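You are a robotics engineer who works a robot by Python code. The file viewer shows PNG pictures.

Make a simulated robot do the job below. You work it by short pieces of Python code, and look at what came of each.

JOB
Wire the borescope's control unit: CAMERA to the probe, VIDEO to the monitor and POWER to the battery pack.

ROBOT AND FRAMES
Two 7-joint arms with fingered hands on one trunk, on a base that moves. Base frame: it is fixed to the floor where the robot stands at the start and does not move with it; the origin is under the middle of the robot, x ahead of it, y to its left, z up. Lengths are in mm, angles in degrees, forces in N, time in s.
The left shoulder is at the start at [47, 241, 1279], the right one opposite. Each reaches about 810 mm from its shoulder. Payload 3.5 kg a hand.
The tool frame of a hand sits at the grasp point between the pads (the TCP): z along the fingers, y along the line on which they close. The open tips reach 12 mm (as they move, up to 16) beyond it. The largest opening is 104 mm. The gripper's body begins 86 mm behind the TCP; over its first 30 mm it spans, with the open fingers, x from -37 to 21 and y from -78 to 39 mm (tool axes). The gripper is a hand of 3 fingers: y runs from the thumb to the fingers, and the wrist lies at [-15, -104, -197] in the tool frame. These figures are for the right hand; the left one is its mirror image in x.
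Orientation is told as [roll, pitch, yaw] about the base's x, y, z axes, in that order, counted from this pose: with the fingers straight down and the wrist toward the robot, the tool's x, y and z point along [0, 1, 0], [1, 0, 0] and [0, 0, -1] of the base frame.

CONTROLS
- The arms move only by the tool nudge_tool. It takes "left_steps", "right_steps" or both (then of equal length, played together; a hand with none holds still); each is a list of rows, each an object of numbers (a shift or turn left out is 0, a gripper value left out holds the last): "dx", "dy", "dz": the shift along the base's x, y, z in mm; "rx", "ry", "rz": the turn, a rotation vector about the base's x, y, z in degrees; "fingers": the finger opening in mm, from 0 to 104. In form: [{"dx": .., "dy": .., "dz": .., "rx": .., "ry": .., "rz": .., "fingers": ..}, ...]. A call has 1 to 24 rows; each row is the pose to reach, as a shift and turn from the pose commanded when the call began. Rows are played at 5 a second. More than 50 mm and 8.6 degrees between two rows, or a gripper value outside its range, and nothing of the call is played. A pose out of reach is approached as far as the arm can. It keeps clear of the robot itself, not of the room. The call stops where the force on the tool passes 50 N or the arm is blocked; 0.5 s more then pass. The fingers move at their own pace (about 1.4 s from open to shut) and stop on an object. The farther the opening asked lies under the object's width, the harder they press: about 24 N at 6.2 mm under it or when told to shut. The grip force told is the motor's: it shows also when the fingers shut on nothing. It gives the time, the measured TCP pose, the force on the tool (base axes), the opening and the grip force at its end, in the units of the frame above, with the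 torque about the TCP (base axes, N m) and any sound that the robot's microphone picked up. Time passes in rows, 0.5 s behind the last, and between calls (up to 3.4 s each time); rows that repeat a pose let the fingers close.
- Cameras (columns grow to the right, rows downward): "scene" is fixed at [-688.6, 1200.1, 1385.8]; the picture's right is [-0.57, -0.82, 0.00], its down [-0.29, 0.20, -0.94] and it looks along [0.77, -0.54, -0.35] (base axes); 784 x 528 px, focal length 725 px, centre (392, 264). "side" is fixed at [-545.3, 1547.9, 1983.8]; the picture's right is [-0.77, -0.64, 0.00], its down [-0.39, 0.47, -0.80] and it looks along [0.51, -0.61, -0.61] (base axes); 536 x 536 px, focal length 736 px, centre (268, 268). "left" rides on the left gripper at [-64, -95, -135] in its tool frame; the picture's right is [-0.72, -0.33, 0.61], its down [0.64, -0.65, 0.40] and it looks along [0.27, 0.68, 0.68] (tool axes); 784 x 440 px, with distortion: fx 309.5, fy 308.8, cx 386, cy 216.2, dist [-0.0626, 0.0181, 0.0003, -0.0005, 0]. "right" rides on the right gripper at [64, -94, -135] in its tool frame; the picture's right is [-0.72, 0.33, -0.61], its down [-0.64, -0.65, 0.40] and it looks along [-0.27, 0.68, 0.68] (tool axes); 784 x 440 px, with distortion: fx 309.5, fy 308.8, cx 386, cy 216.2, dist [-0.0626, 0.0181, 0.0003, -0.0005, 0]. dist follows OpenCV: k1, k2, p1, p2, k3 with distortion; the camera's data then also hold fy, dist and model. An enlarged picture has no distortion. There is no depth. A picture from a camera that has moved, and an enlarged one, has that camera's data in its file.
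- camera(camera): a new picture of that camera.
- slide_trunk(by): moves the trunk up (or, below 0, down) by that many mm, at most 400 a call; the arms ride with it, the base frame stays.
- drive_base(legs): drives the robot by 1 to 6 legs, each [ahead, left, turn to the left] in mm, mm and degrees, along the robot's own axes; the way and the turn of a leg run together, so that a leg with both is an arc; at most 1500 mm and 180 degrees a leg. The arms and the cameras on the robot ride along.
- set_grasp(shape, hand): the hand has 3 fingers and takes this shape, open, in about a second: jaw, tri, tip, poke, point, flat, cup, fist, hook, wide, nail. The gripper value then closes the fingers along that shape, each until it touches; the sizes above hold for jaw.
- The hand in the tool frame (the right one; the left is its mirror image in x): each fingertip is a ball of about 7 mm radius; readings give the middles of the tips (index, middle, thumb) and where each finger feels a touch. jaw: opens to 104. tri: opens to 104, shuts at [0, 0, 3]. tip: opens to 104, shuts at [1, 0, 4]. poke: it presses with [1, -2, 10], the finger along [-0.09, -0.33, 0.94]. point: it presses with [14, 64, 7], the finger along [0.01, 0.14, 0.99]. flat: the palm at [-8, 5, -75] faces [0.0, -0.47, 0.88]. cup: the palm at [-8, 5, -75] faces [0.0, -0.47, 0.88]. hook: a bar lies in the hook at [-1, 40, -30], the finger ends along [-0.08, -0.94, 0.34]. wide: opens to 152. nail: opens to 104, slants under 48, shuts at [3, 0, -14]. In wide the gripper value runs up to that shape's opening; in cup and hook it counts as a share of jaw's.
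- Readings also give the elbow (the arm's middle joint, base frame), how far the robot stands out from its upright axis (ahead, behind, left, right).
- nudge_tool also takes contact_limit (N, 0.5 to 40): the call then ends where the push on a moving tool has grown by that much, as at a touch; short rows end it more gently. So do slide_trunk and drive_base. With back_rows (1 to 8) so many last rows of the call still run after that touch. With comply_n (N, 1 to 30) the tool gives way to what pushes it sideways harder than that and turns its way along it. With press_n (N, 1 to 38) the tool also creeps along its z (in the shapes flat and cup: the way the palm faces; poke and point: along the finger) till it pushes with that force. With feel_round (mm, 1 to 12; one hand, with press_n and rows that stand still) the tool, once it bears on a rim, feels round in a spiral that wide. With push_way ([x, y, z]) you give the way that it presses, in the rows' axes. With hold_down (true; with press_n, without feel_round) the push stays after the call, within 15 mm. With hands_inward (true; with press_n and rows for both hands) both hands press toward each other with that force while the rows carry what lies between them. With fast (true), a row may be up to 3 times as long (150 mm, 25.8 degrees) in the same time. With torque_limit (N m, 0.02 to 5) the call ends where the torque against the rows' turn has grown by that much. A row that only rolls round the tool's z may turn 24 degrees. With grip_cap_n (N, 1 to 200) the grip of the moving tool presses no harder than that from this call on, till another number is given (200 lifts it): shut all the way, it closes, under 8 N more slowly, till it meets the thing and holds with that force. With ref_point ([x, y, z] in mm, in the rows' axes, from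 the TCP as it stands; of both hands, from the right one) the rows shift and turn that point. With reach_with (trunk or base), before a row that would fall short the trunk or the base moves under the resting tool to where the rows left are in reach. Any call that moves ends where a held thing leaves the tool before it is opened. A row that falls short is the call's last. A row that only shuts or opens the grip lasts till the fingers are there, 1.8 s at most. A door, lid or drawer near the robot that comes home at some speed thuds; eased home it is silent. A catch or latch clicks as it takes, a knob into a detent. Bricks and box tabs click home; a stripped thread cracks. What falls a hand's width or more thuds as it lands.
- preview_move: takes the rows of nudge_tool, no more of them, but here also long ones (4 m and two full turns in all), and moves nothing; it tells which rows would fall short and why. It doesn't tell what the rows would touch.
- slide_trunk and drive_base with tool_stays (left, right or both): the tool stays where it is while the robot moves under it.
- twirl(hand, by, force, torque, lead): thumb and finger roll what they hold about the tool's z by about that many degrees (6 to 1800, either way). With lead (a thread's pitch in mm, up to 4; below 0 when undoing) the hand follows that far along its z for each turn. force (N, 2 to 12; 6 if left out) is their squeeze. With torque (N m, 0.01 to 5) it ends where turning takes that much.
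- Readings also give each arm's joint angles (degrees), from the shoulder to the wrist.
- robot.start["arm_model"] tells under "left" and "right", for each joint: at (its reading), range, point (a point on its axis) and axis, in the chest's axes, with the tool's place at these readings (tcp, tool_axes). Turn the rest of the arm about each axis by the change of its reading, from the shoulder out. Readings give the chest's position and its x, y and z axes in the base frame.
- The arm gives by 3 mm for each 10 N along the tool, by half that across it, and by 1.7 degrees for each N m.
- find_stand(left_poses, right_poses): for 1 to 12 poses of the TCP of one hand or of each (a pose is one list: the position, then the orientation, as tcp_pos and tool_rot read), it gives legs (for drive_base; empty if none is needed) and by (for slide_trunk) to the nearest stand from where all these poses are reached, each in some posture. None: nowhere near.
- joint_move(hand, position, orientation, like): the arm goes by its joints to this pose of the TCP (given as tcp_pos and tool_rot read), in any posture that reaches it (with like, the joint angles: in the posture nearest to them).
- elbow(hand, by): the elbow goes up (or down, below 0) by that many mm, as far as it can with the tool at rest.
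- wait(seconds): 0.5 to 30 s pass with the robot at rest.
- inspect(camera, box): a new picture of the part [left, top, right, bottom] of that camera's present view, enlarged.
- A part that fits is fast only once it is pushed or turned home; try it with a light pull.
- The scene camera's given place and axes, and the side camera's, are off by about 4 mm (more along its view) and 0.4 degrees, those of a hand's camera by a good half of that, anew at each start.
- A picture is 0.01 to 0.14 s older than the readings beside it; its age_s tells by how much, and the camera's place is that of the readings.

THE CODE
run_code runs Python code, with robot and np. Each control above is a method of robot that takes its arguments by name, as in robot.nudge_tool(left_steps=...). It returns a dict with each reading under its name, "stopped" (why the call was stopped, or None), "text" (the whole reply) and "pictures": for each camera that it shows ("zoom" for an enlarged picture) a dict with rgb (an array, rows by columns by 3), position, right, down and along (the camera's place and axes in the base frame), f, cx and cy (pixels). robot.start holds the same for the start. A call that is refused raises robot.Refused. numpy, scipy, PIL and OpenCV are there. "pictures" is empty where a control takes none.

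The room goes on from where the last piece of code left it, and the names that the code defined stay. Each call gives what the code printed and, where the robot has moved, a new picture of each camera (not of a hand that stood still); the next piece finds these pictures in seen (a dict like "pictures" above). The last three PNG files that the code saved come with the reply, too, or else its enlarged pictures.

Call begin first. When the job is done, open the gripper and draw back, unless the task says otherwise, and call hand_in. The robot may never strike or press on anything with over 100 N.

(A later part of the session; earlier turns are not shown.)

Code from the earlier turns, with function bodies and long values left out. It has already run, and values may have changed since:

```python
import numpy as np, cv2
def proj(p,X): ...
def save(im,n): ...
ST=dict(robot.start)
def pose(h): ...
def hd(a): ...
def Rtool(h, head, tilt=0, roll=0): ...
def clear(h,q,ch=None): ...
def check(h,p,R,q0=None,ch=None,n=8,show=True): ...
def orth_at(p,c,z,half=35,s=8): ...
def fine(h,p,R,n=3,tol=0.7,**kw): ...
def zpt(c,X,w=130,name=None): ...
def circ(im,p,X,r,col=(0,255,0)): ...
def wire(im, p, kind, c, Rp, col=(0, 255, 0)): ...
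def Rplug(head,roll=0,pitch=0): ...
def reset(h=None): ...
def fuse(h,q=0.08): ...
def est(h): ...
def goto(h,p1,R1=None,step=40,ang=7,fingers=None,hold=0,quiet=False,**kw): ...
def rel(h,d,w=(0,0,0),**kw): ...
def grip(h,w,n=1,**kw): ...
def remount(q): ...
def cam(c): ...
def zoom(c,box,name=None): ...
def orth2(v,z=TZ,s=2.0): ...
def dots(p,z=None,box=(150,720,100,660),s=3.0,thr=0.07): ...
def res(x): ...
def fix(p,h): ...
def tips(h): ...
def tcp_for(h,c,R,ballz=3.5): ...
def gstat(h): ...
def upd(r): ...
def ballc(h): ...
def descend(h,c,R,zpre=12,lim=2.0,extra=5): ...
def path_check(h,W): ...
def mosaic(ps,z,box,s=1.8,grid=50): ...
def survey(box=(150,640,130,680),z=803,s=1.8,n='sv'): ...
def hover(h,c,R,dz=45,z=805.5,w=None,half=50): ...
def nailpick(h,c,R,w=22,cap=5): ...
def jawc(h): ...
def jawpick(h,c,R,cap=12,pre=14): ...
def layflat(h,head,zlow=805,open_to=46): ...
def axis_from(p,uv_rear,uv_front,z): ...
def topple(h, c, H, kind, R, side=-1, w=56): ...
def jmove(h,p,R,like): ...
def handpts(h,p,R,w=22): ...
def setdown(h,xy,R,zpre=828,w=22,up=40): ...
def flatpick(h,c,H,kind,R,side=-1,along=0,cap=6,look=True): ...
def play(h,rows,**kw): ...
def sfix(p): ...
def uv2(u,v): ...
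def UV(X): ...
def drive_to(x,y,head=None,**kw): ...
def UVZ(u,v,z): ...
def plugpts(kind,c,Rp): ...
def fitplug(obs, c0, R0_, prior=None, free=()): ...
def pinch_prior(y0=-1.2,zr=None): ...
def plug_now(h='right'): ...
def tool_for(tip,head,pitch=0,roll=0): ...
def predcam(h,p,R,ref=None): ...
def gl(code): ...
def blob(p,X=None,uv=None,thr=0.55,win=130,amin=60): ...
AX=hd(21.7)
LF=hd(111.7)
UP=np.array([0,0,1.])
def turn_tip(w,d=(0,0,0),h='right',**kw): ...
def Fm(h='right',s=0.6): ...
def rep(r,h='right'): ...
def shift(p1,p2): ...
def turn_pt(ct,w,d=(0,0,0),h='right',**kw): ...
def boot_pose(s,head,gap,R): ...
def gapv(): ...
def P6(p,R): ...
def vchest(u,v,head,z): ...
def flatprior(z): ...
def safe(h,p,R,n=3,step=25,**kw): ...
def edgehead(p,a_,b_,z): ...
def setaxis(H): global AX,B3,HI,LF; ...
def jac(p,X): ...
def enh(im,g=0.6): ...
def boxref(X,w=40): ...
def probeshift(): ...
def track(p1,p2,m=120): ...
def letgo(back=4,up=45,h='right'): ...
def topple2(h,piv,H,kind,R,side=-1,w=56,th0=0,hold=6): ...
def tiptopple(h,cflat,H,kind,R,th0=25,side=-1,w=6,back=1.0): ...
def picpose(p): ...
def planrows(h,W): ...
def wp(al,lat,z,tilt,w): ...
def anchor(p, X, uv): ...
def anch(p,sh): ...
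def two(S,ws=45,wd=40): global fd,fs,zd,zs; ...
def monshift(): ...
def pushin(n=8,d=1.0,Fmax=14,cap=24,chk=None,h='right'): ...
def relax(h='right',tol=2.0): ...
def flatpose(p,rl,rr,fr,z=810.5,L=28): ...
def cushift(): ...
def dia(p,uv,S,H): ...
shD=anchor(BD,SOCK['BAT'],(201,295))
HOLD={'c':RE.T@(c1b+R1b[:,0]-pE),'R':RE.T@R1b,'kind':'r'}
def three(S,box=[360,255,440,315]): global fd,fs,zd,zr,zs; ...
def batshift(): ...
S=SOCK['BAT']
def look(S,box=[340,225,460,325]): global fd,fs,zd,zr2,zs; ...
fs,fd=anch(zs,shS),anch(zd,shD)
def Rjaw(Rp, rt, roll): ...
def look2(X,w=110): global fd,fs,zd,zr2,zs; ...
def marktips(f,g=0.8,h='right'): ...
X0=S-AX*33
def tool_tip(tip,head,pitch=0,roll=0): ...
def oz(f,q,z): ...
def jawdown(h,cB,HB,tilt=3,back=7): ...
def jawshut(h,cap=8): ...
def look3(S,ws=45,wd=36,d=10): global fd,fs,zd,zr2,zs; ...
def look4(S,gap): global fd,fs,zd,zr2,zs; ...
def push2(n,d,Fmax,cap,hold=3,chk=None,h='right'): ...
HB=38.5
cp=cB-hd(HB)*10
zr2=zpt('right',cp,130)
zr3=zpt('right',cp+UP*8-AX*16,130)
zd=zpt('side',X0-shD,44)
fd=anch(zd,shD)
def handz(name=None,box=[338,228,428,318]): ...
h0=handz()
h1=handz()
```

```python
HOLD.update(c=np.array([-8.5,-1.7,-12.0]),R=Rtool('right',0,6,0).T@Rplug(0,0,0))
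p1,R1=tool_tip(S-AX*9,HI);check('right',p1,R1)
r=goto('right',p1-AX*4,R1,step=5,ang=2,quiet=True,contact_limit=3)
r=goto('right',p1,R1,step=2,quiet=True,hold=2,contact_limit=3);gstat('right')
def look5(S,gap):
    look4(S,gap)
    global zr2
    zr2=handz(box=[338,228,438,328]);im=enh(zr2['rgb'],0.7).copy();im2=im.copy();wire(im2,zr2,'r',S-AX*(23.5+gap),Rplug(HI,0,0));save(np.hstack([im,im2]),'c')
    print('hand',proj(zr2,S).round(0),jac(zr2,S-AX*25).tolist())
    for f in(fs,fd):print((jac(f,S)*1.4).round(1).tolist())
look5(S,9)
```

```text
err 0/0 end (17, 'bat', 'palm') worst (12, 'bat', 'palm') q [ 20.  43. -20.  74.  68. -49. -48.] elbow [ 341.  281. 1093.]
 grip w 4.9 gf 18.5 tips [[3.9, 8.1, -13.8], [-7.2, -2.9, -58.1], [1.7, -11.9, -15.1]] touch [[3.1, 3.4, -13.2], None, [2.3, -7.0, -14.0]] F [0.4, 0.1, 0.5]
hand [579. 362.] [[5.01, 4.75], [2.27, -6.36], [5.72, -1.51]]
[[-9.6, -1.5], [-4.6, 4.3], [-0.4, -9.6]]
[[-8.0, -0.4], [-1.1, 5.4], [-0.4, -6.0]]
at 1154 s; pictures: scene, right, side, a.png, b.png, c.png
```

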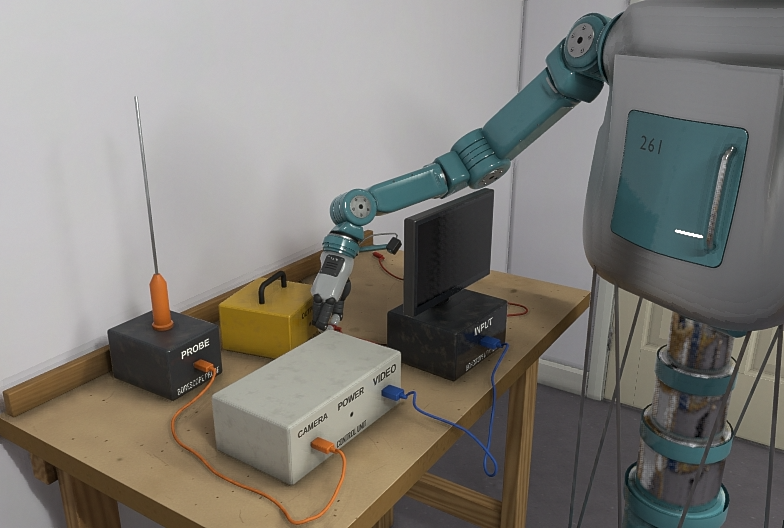

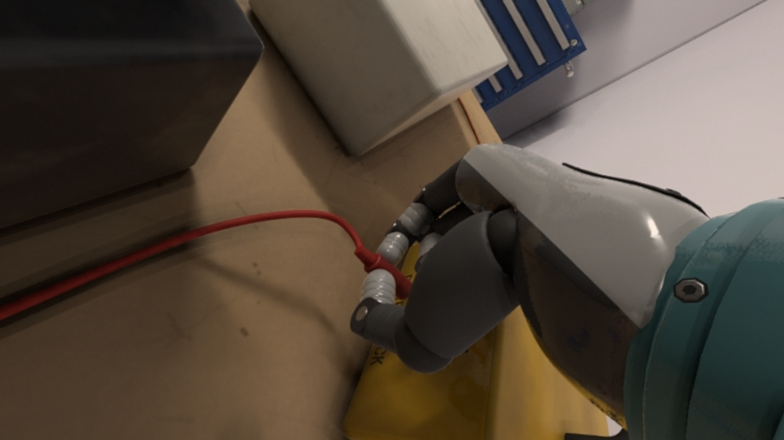

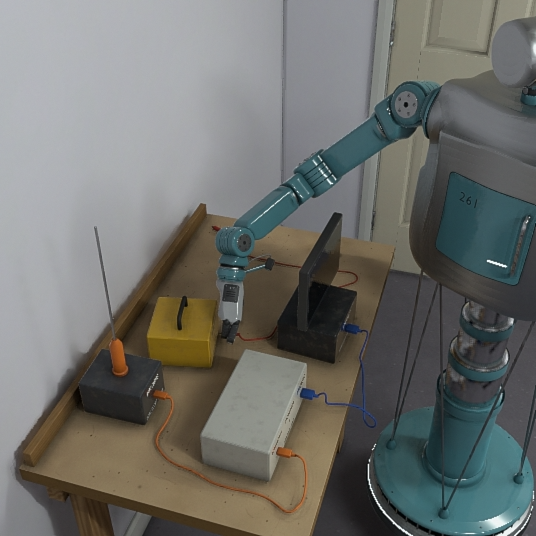

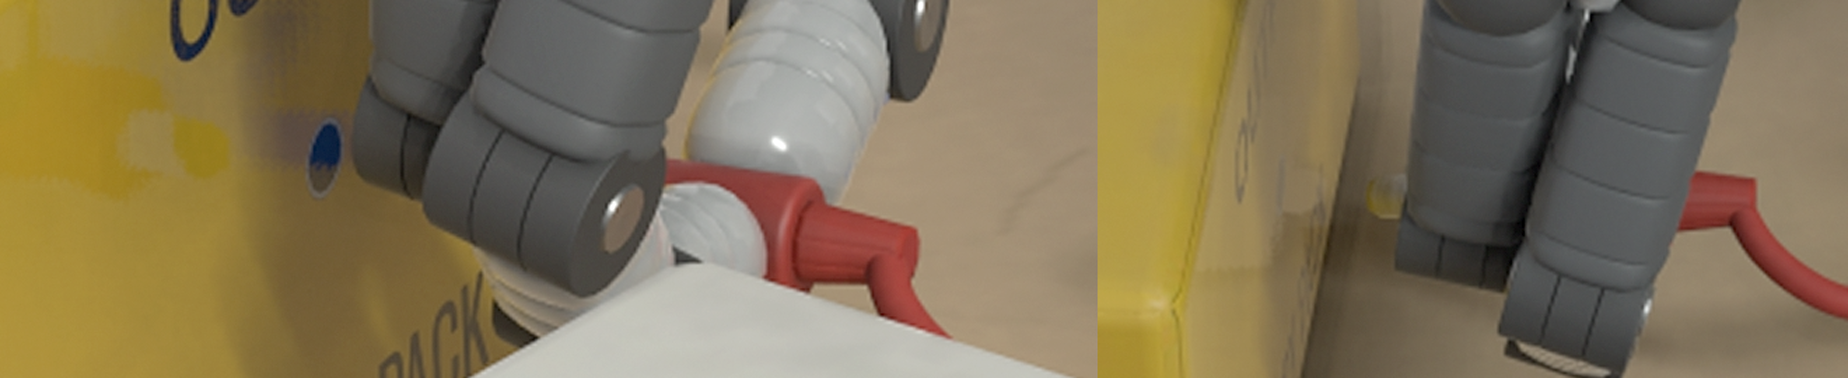

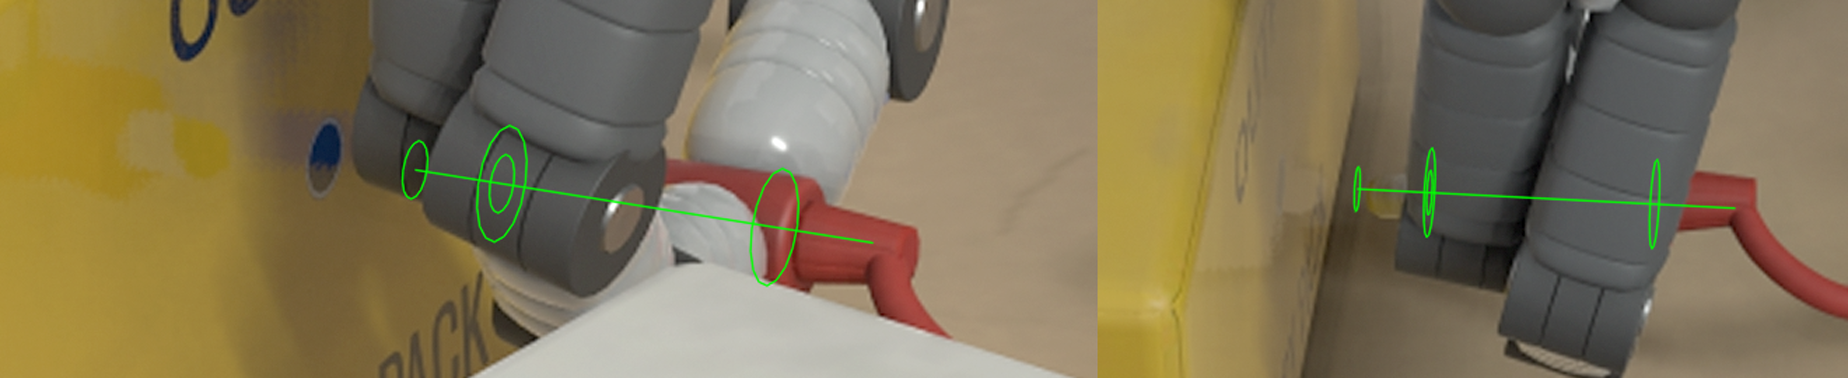

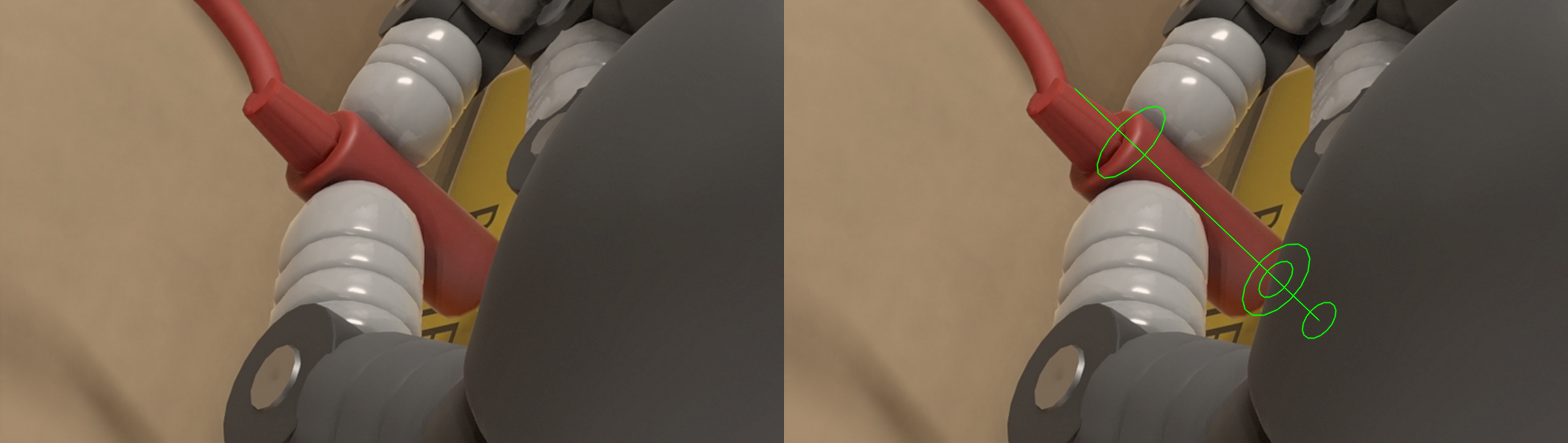

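```python
p,R=pose('right');tipT=R.T@(S-AX*10.3+LF*0.7-UP*0.3-p);print(tipT)
r=turn_pt(tipT,LF*1.3-UP*4.2,AX*2-LF*0.7+UP*0.3,step=1.5,ang=1.5,quiet=True,hold=2,contact_limit=3);gstat('right')
look5(S,8.3)
```

```text
[-31.    0.  -10.1]
 grip w 4.9 gf 18.3 tips [[3.9, 8.1, -13.8], [-7.2, -2.9, -58.1], [1.7, -11.9, -15.1]] touch [[2.8, 3.7, -12.7], None, [1.3, -7.0, -13.9]] F [0.7, 0.1, -0.3]
hand [568. 353.] [[5.33, 4.32], [2.02, -6.74], [5.61, -1.58]]
[[-9.6, -1.5], [-4.6, 4.3], [-0.4, -9.6]]
[[-8.0, -0.4], [-1.1, 5.4], [-0.4, -6.0]]
at 1155 s; pictures: scene, right, side, a.png, b.png, c.png
```

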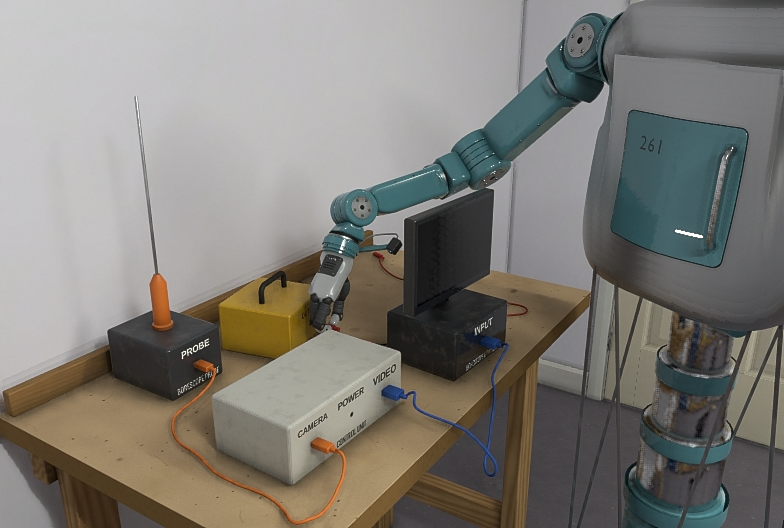

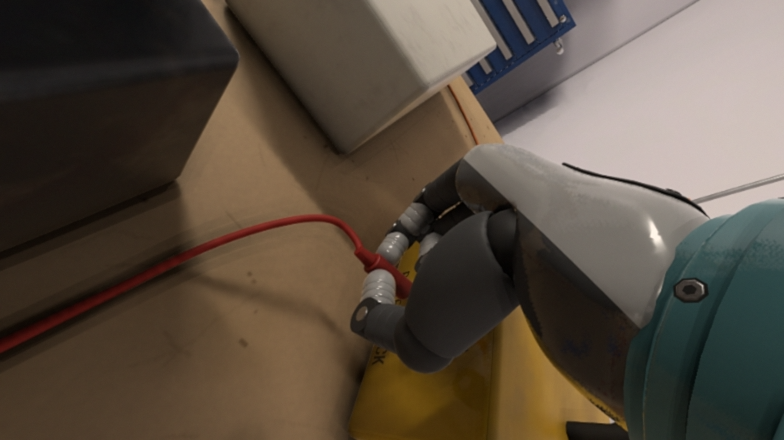

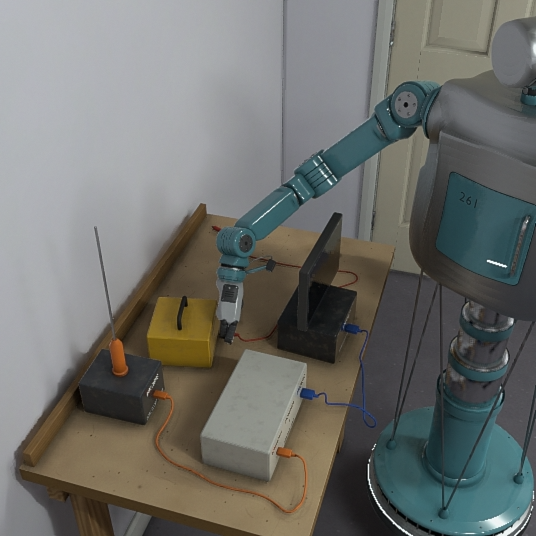

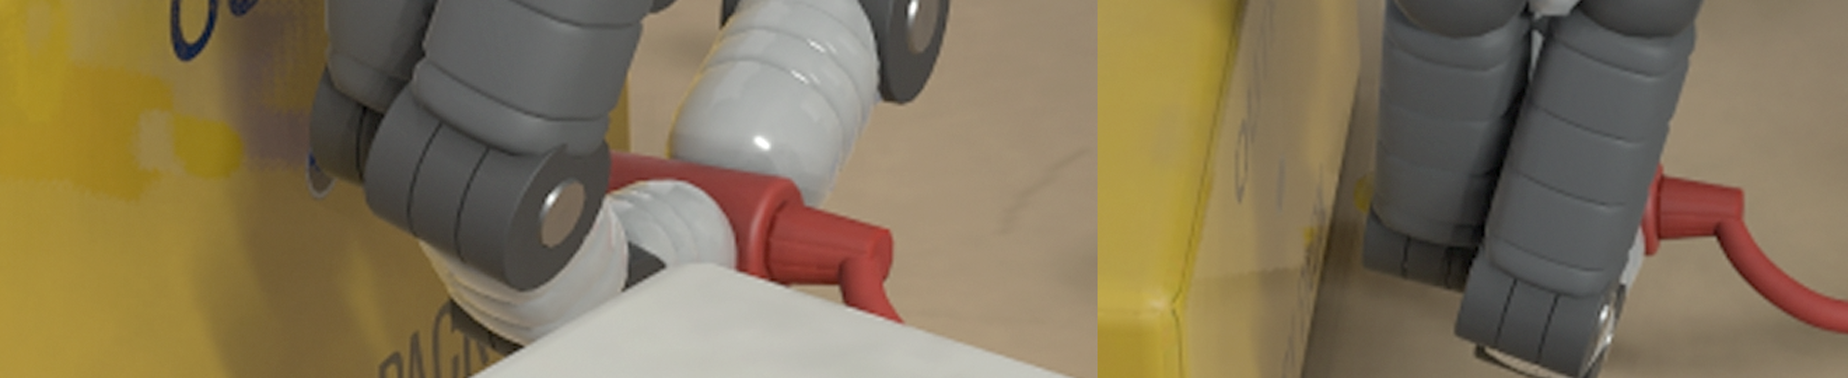

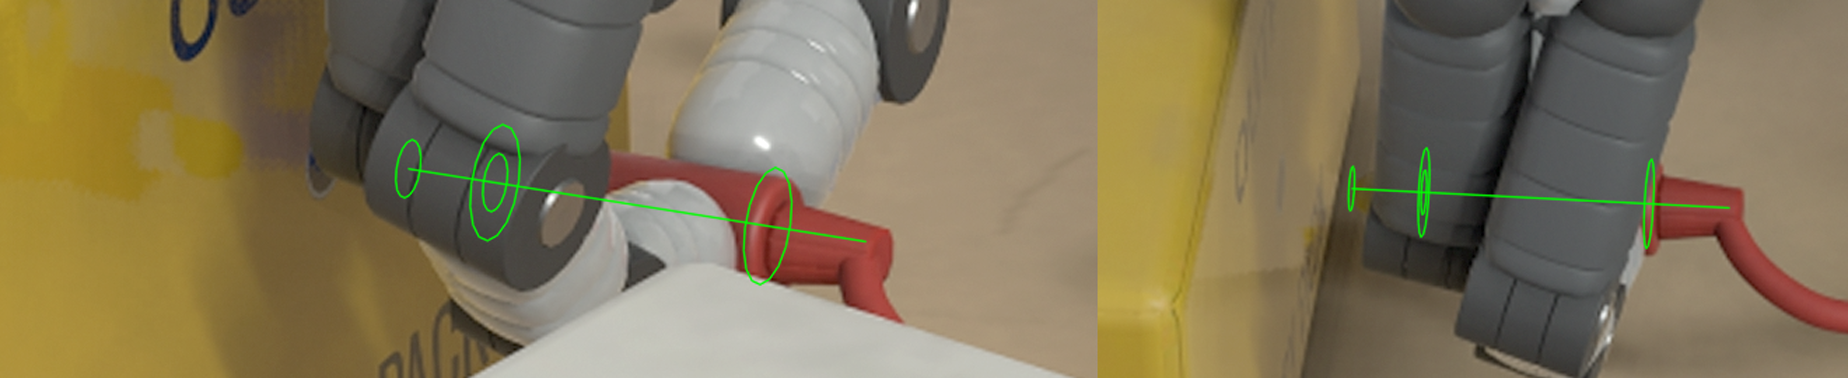

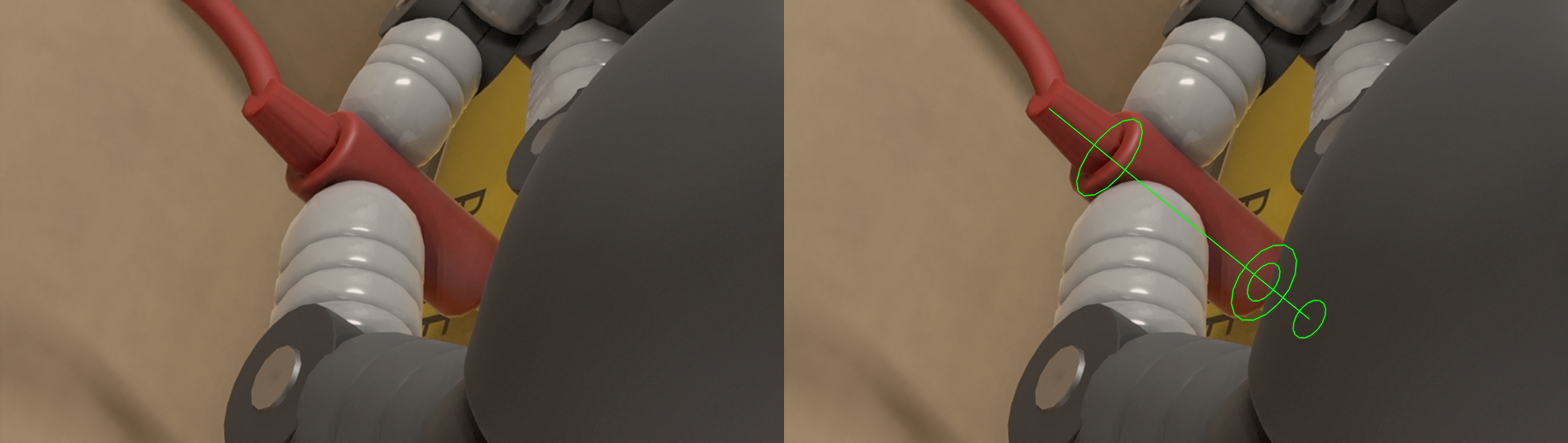

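```python
r=turn_pt(tipT,LF*0.5-UP*1.0,AX*6-LF*0.5+UP*0.3,step=1.5,ang=1.5,quiet=True,hold=2,contact_limit=3);gstat('right')
pC=pose('right')[0].copy()
print(push2(7,1.0,3.0,18))
look5(S,-3)
```

```text
grip w 5.0 gf 18.1 tips [[3.9, 8.1, -13.8], [-7.2, -2.9, -58.1], [3.0, -12.0, -14.5]] touch [[2.1, 4.2, -12.4], None, [2.9, -8.4, -13.6]] F [-0.3, 0.5, -0.5]
[0.5 0.2 1.2] F [ 0.3 -0.3 -0.6] M [-0. -0.  0.] gf 18.0 w 5.0 None
      [[2.2, 3.6, -13.1], None, [3.1, -8.0, -13.5]] (0, 0)
[1.4 0.9 1.6] F [-0.4 -0.4  0.7] M [0. 0. 0.] gf 17.8 w 5.0 None
      [[2.7, 3.8, -13.1], None, [3.5, -8.5, -14.1]] (0, 0)
[2.6 0.6 0.2] F [ 0.1  0.9 -0.1] M [ 0. -0. -0.] gf 17.4 w 5.0 None
      [[2.5, 3.9, -13.1], None, [3.1, -8.3, -14.1]] (0, 0)
[3.8 1.  1.6] F [-0.6  0.5  0.2] M [ 0. -0.  0.] gf 18.6 w 5.0 None
      [[2.7, 3.9, -12.0], None, [2.8, -7.6, -13.9]] (0, 0)
[3.8 2.4 0.7] F [-2.2  1.3  0.4] M [ 0.  -0.   0.1] gf 18.1 w 5.0 None
      [[3.5, 3.8, -11.9], None, [2.7, -7.9, -14.5]] (0, 0)
[4.9 1.1 1.2] F [-3.6  2.  -0.1] M [ 0.  -0.   0.1] gf 18.1 w 4.8 None
      [[1.5, 4.2, -12.2], None, [2.4, -7.5, -13.8]] (0, 0)
force
hand [513. 306.] [[5.72, 4.36], [2.17, -6.81], [5.45, -1.89]]
[[-9.6, -1.5], [-4.6, 4.3], [-0.4, -9.6]]
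[[-8.0, -0.4], [-1.1, 5.4], [-0.4, -6.0]]
at 1163 s; pictures: scene, right, side, a.png, b.png, c.png
```

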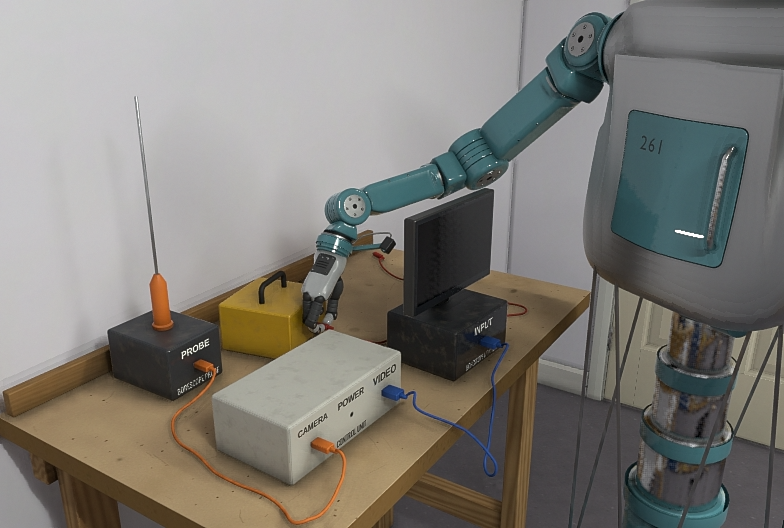

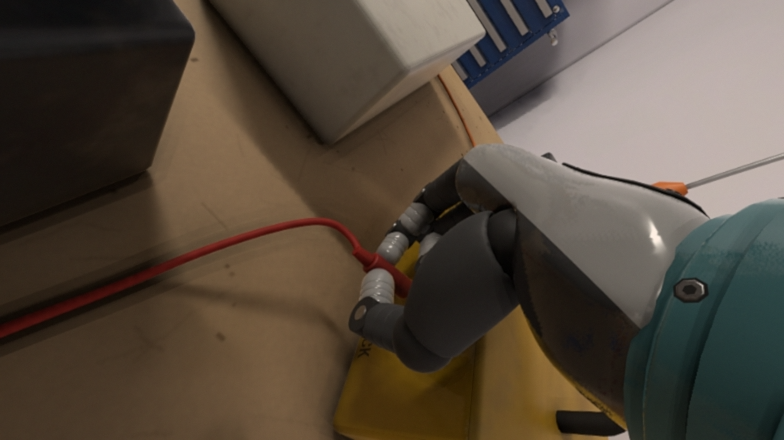

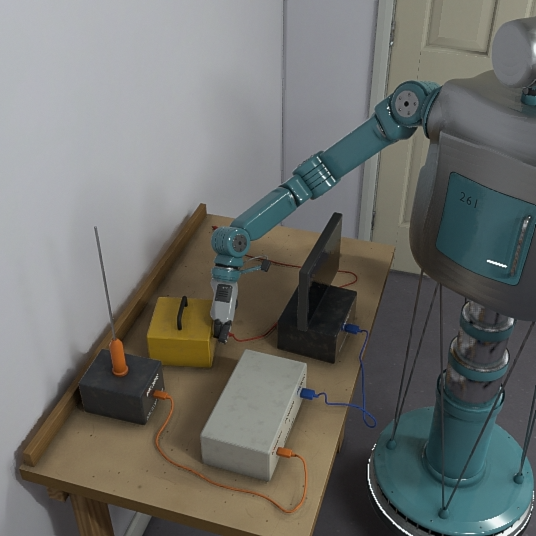

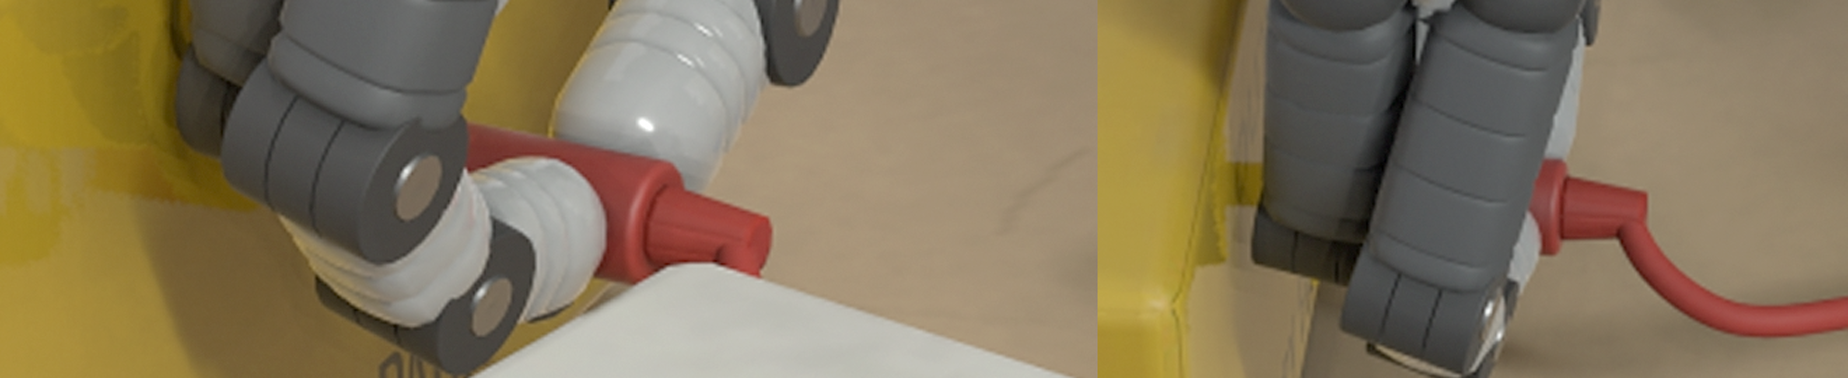

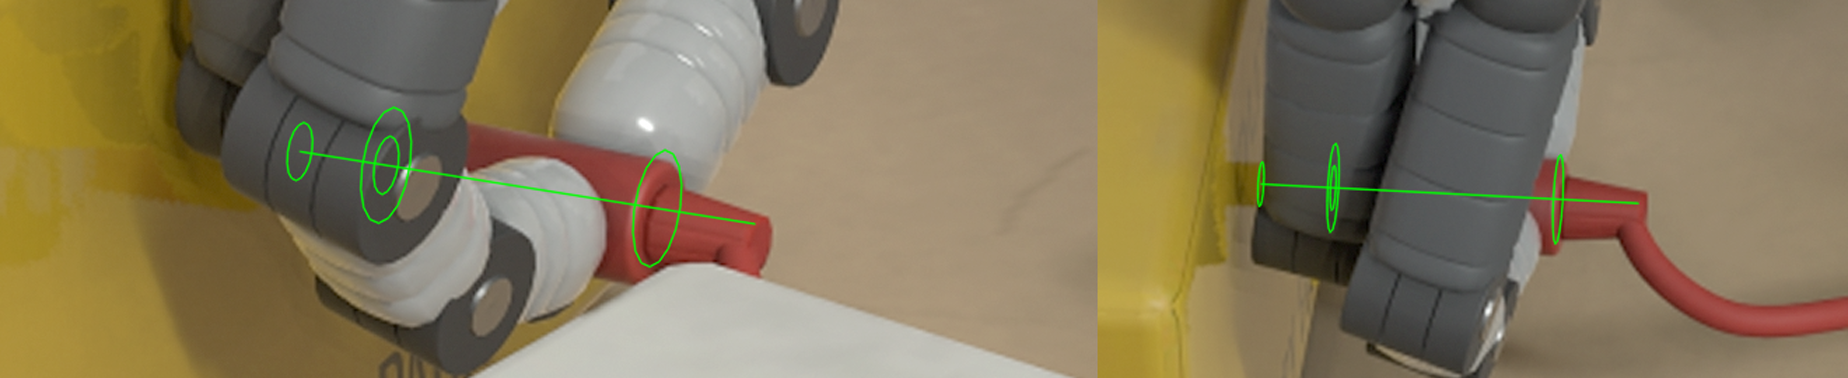

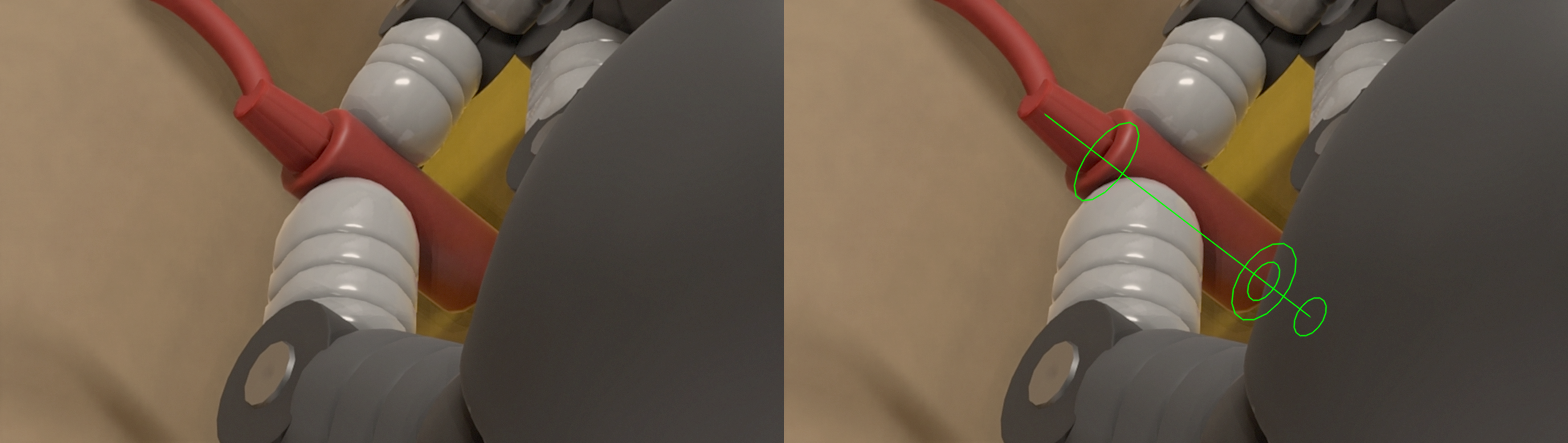

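```python
PT=np.array([2.6,-1.8,-13.2])
r=grip('right',0,3,grip_cap_n=11);rep(r)
r=turn_pt(PT,-LF*2.5,UP*0.4+LF*0.4,step=1,ang=1.0,quiet=True,hold=3);rep(r);print(ST.get('right_touch'))
if not r['stopped']:
    r=turn_pt(PT,-LF*2.5,UP*0.3+LF*0.2,step=1,ang=1.0,quiet=True,hold=3);rep(r);print(ST.get('right_touch'))
look5(S,-3)
```

```text
[4.8 1.1 0.7] F [-2.6  1.5 -1. ] M [-0.  -0.1 -0. ] gf 11.1 w 4.2 None
[5.7 1.8 2.2] F [-2.5  1.  -1.2] M [-0.  0.  0.] gf 10.8 w 4.5 None
[[1.8, 3.2, -9.9], None, [3.0, -7.7, -13.1]]
[5.6 2.3 1.5] F [-1.9  0.4 -1.1] M [-0.  0.  0.] gf 11.1 w 4.5 None
[[0.7, 3.2, -9.7], None, [2.5, -8.3, -13.8]]
hand [496. 315.] [[5.26, 4.56], [2.26, -6.85], [5.93, -1.47]]
[[-9.6, -1.5], [-4.6, 4.3], [-0.4, -9.6]]
[[-8.0, -0.4], [-1.1, 5.4], [-0.4, -6.0]]
at 1167 s; pictures: scene, right, side, a.png, b.png, c.png
```

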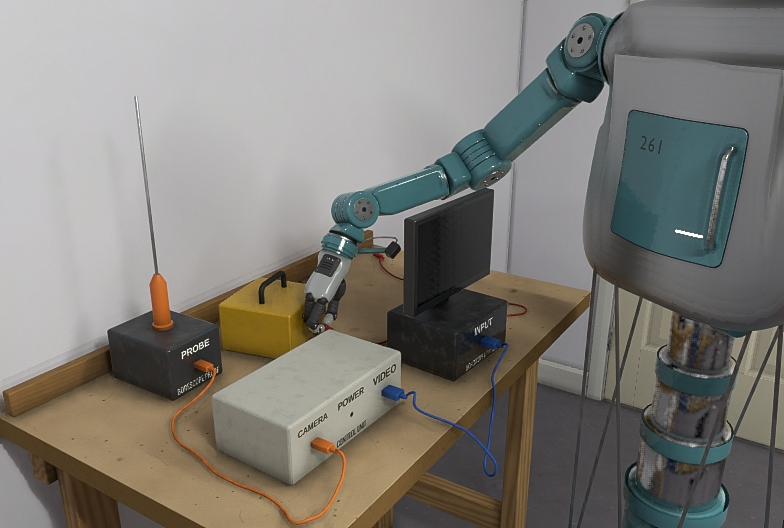

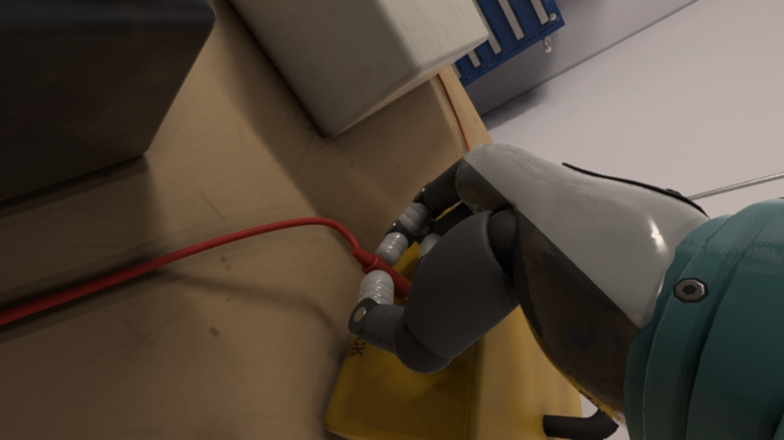

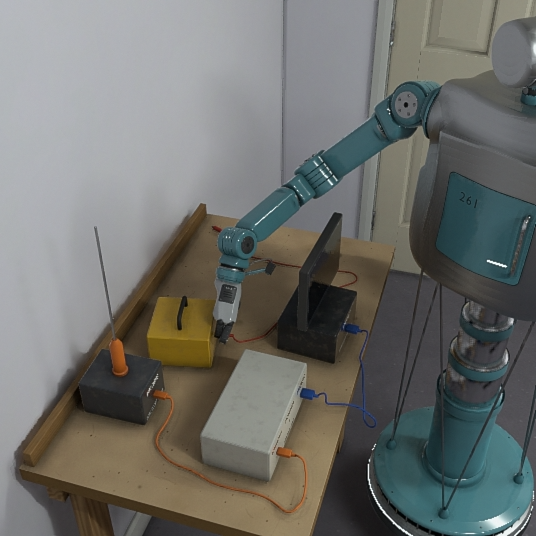

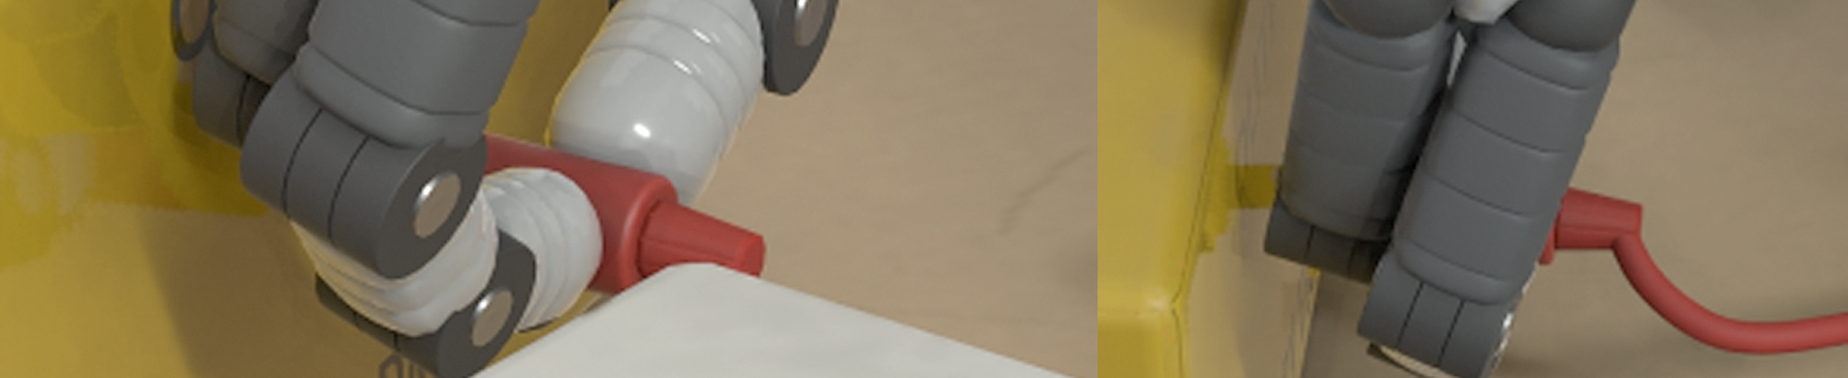

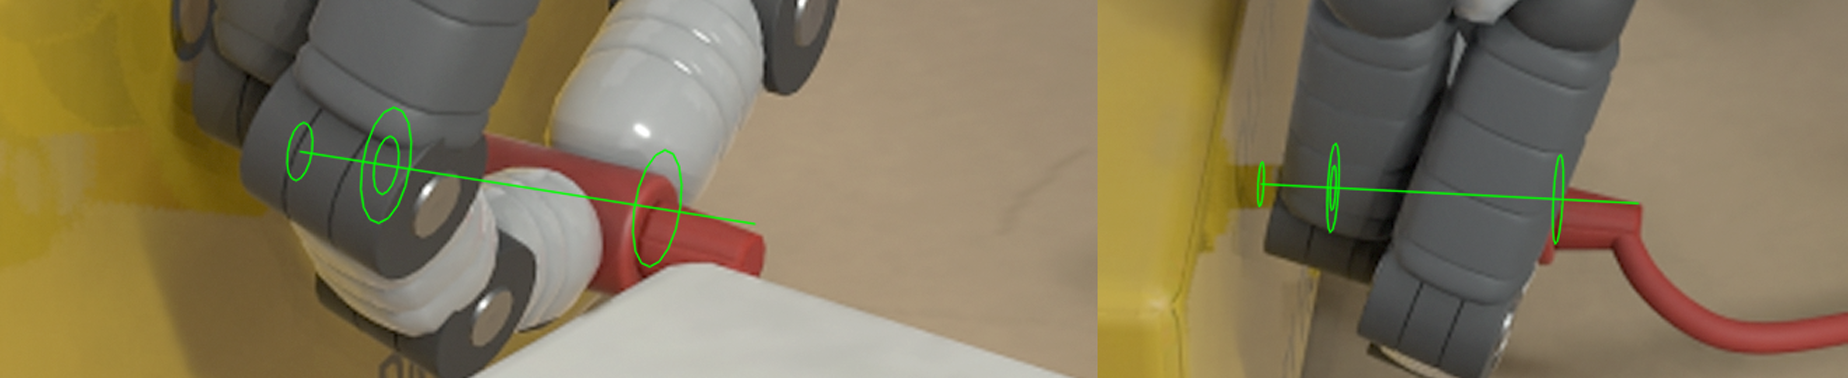

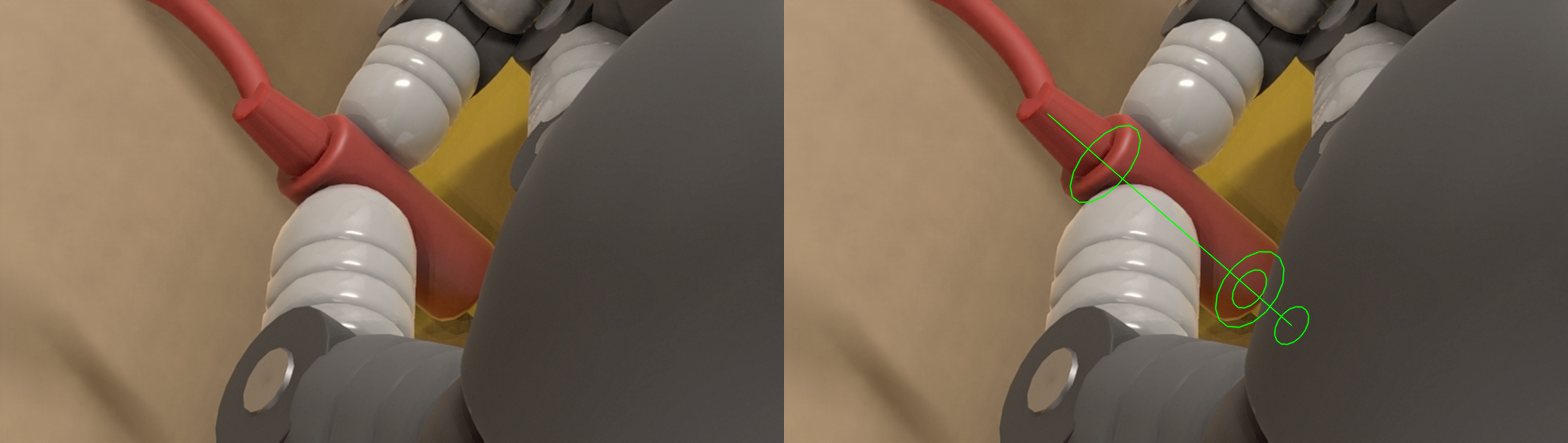

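```python
r=turn_pt(tipT,LF*1.0,UP*1.3,step=0.7,ang=0.7,quiet=True,hold=3);rep(r);print(ST.get('right_touch'))
r=grip('right',0,5,grip_cap_n=17);rep(r);print(ST.get('right_touch'))
look5(S,-3)
```

```text
[5.4 3.  3. ] F [-2.1  1.  -0.7] M [0. 0. 0.] gf 11.3 w 4.5 None
[[-0.1, 3.1, -9.3], None, [3.2, -8.2, -13.4]]
[5.3 3.3 2.6] F [ 0.3  1.4 -1. ] M [-0.  0.  0.] gf 16.9 w 4.5 None
[[1.1, 3.4, -9.2], None, [2.5, -8.1, -11.9]]
hand [486. 318.] [[5.34, 4.46], [2.27, -6.83], [5.75, -1.5]]
[[-9.6, -1.5], [-4.6, 4.3], [-0.4, -9.6]]
[[-8.0, -0.4], [-1.1, 5.4], [-0.4, -6.0]]
at 1169 s; pictures: scene, side, a.png, b.png, c.png
```

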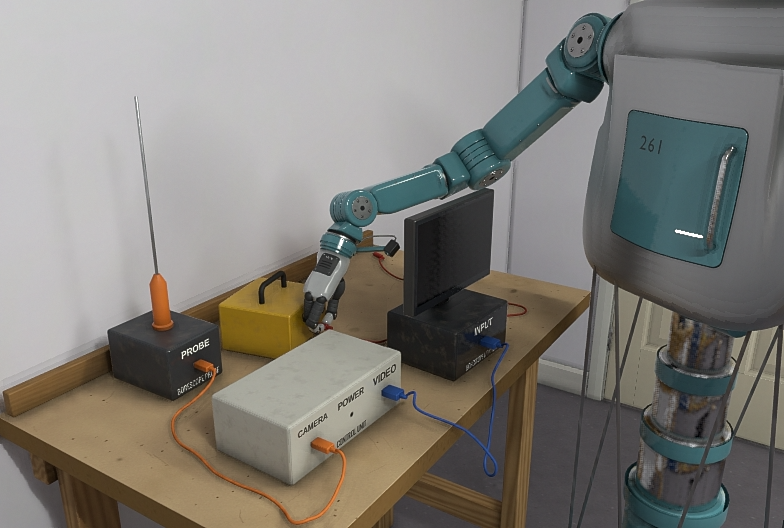

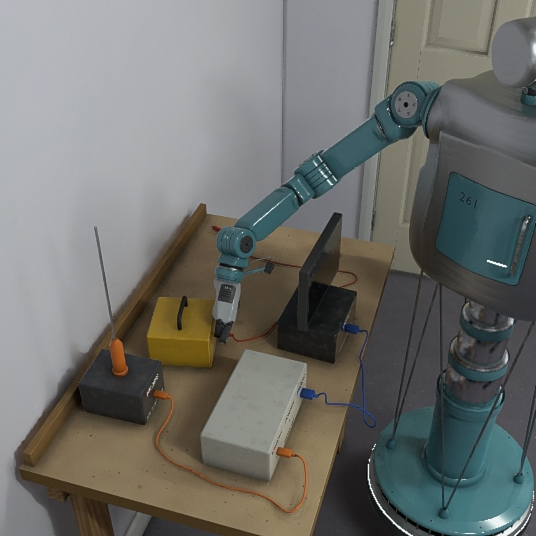

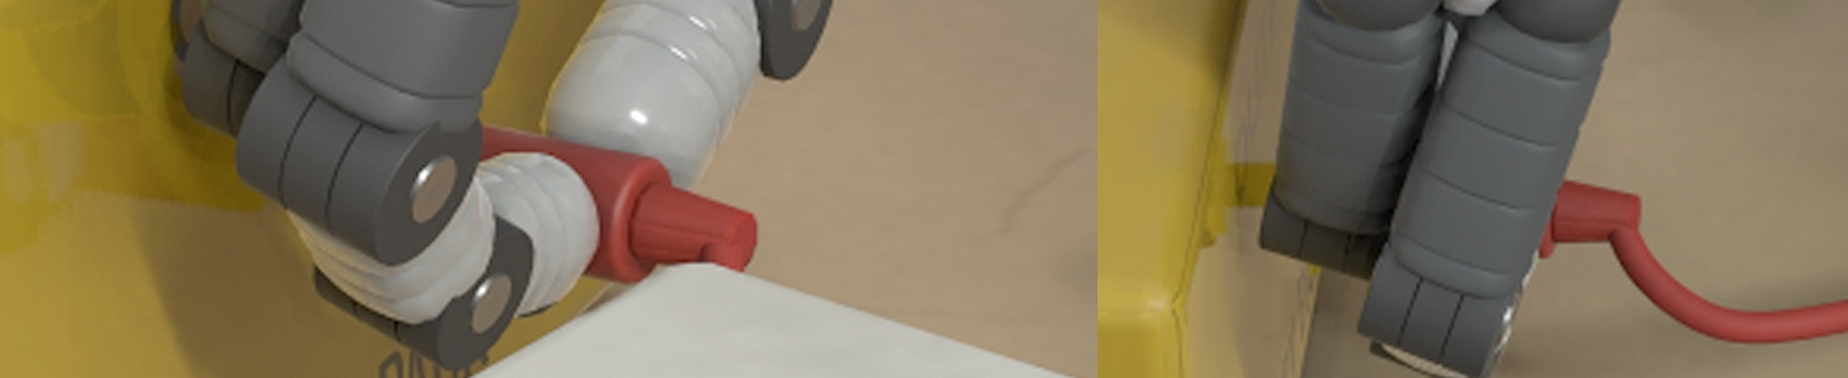

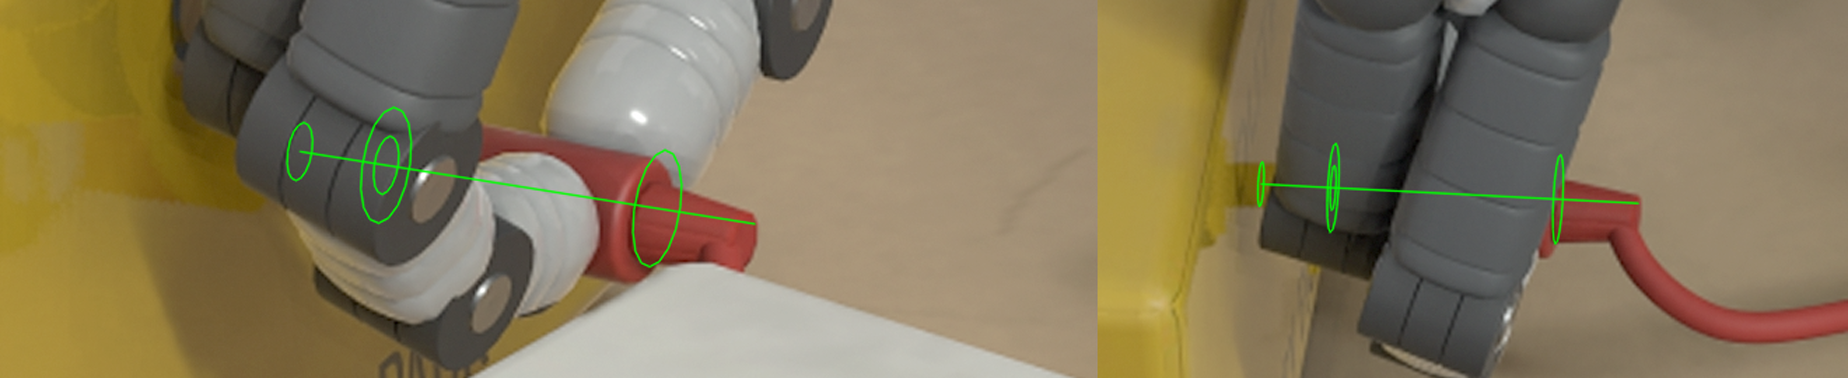

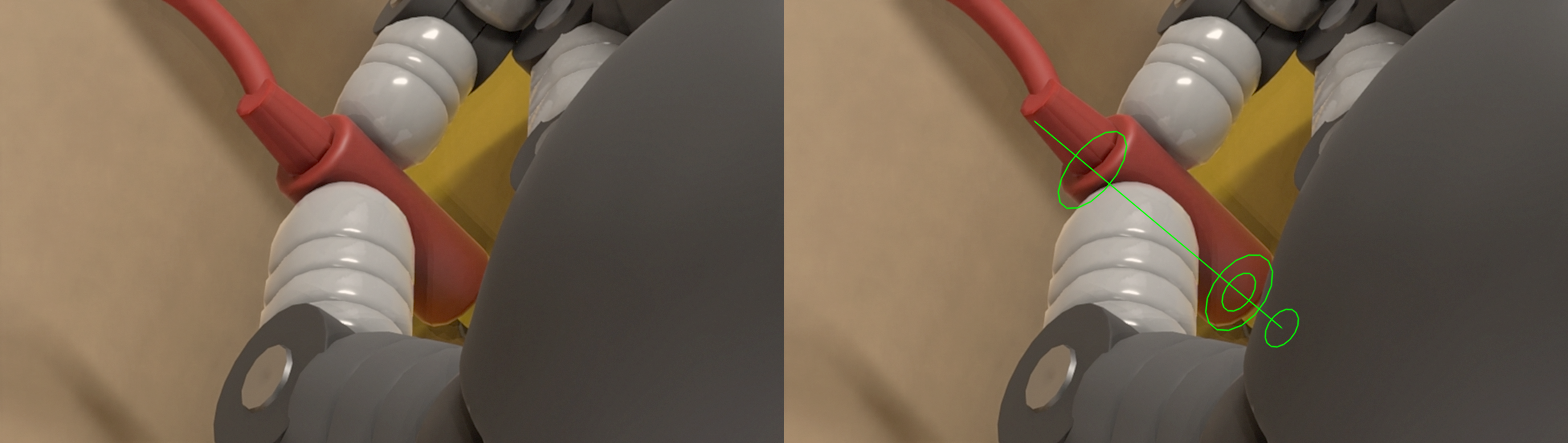

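```python
rel('right',-LF*0.5,step=0.5,quiet=True)
print(push2(5,1.0,8,20,hold=2,chk=batshift))
look5(S,-5)
```

```text
[4.9 3.  2.6] F [-3.   2.6 -2.3] M [0.  0.  0.1] gf 19.9 w 4.4 None
      [[-0.3, 2.8, -9.7], None, [1.6, -8.9, -11.9]] (0, 0, 1.0)
[6.5 2.3 2.8] F [-4.4  1.8 -1.7] M [-0.   0.   0.1] gf 20.1 w 4.3 None
      [[0.3, 3.0, -10.1], None, [3.3, -8.2, -12.6]] (0, 0, 1.0)
[7.4 1.8 3.4] F [-5.6  1.8 -2.3] M [-0. -0.  0.] gf 20.2 w 4.3 None
      [[0.9, 3.0, -9.7], None, [3.5, -8.6, -12.1]] (0, 0, 1.0)
[7.4 1.6 3.4] F [-6.1  3.1 -1.2] M [-0.  -0.1  0.1] gf 20.1 w 4.3 None
      [[1.2, 2.9, -9.7], None, [2.9, -7.5, -12.6]] (0, 0, 1.0)
[7.9 1.6 3.7] F [-7.   3.1 -2.2] M [-0.  -0.1  0. ] gf 20.0 w 4.3 None
      [[1.0, 3.5, -9.7], None, [3.6, -7.5, -11.9]] (0, 0, 1.0)
None
hand [479. 302.] [[5.4, 4.56], [2.35, -6.79], [5.73, -1.57]]
[[-9.6, -1.5], [-4.6, 4.3], [-0.4, -9.6]]
[[-8.0, -0.4], [-1.1, 5.4], [-0.4, -6.0]]
at 1174 s; pictures: scene, side, a.png, b.png, c.png
```

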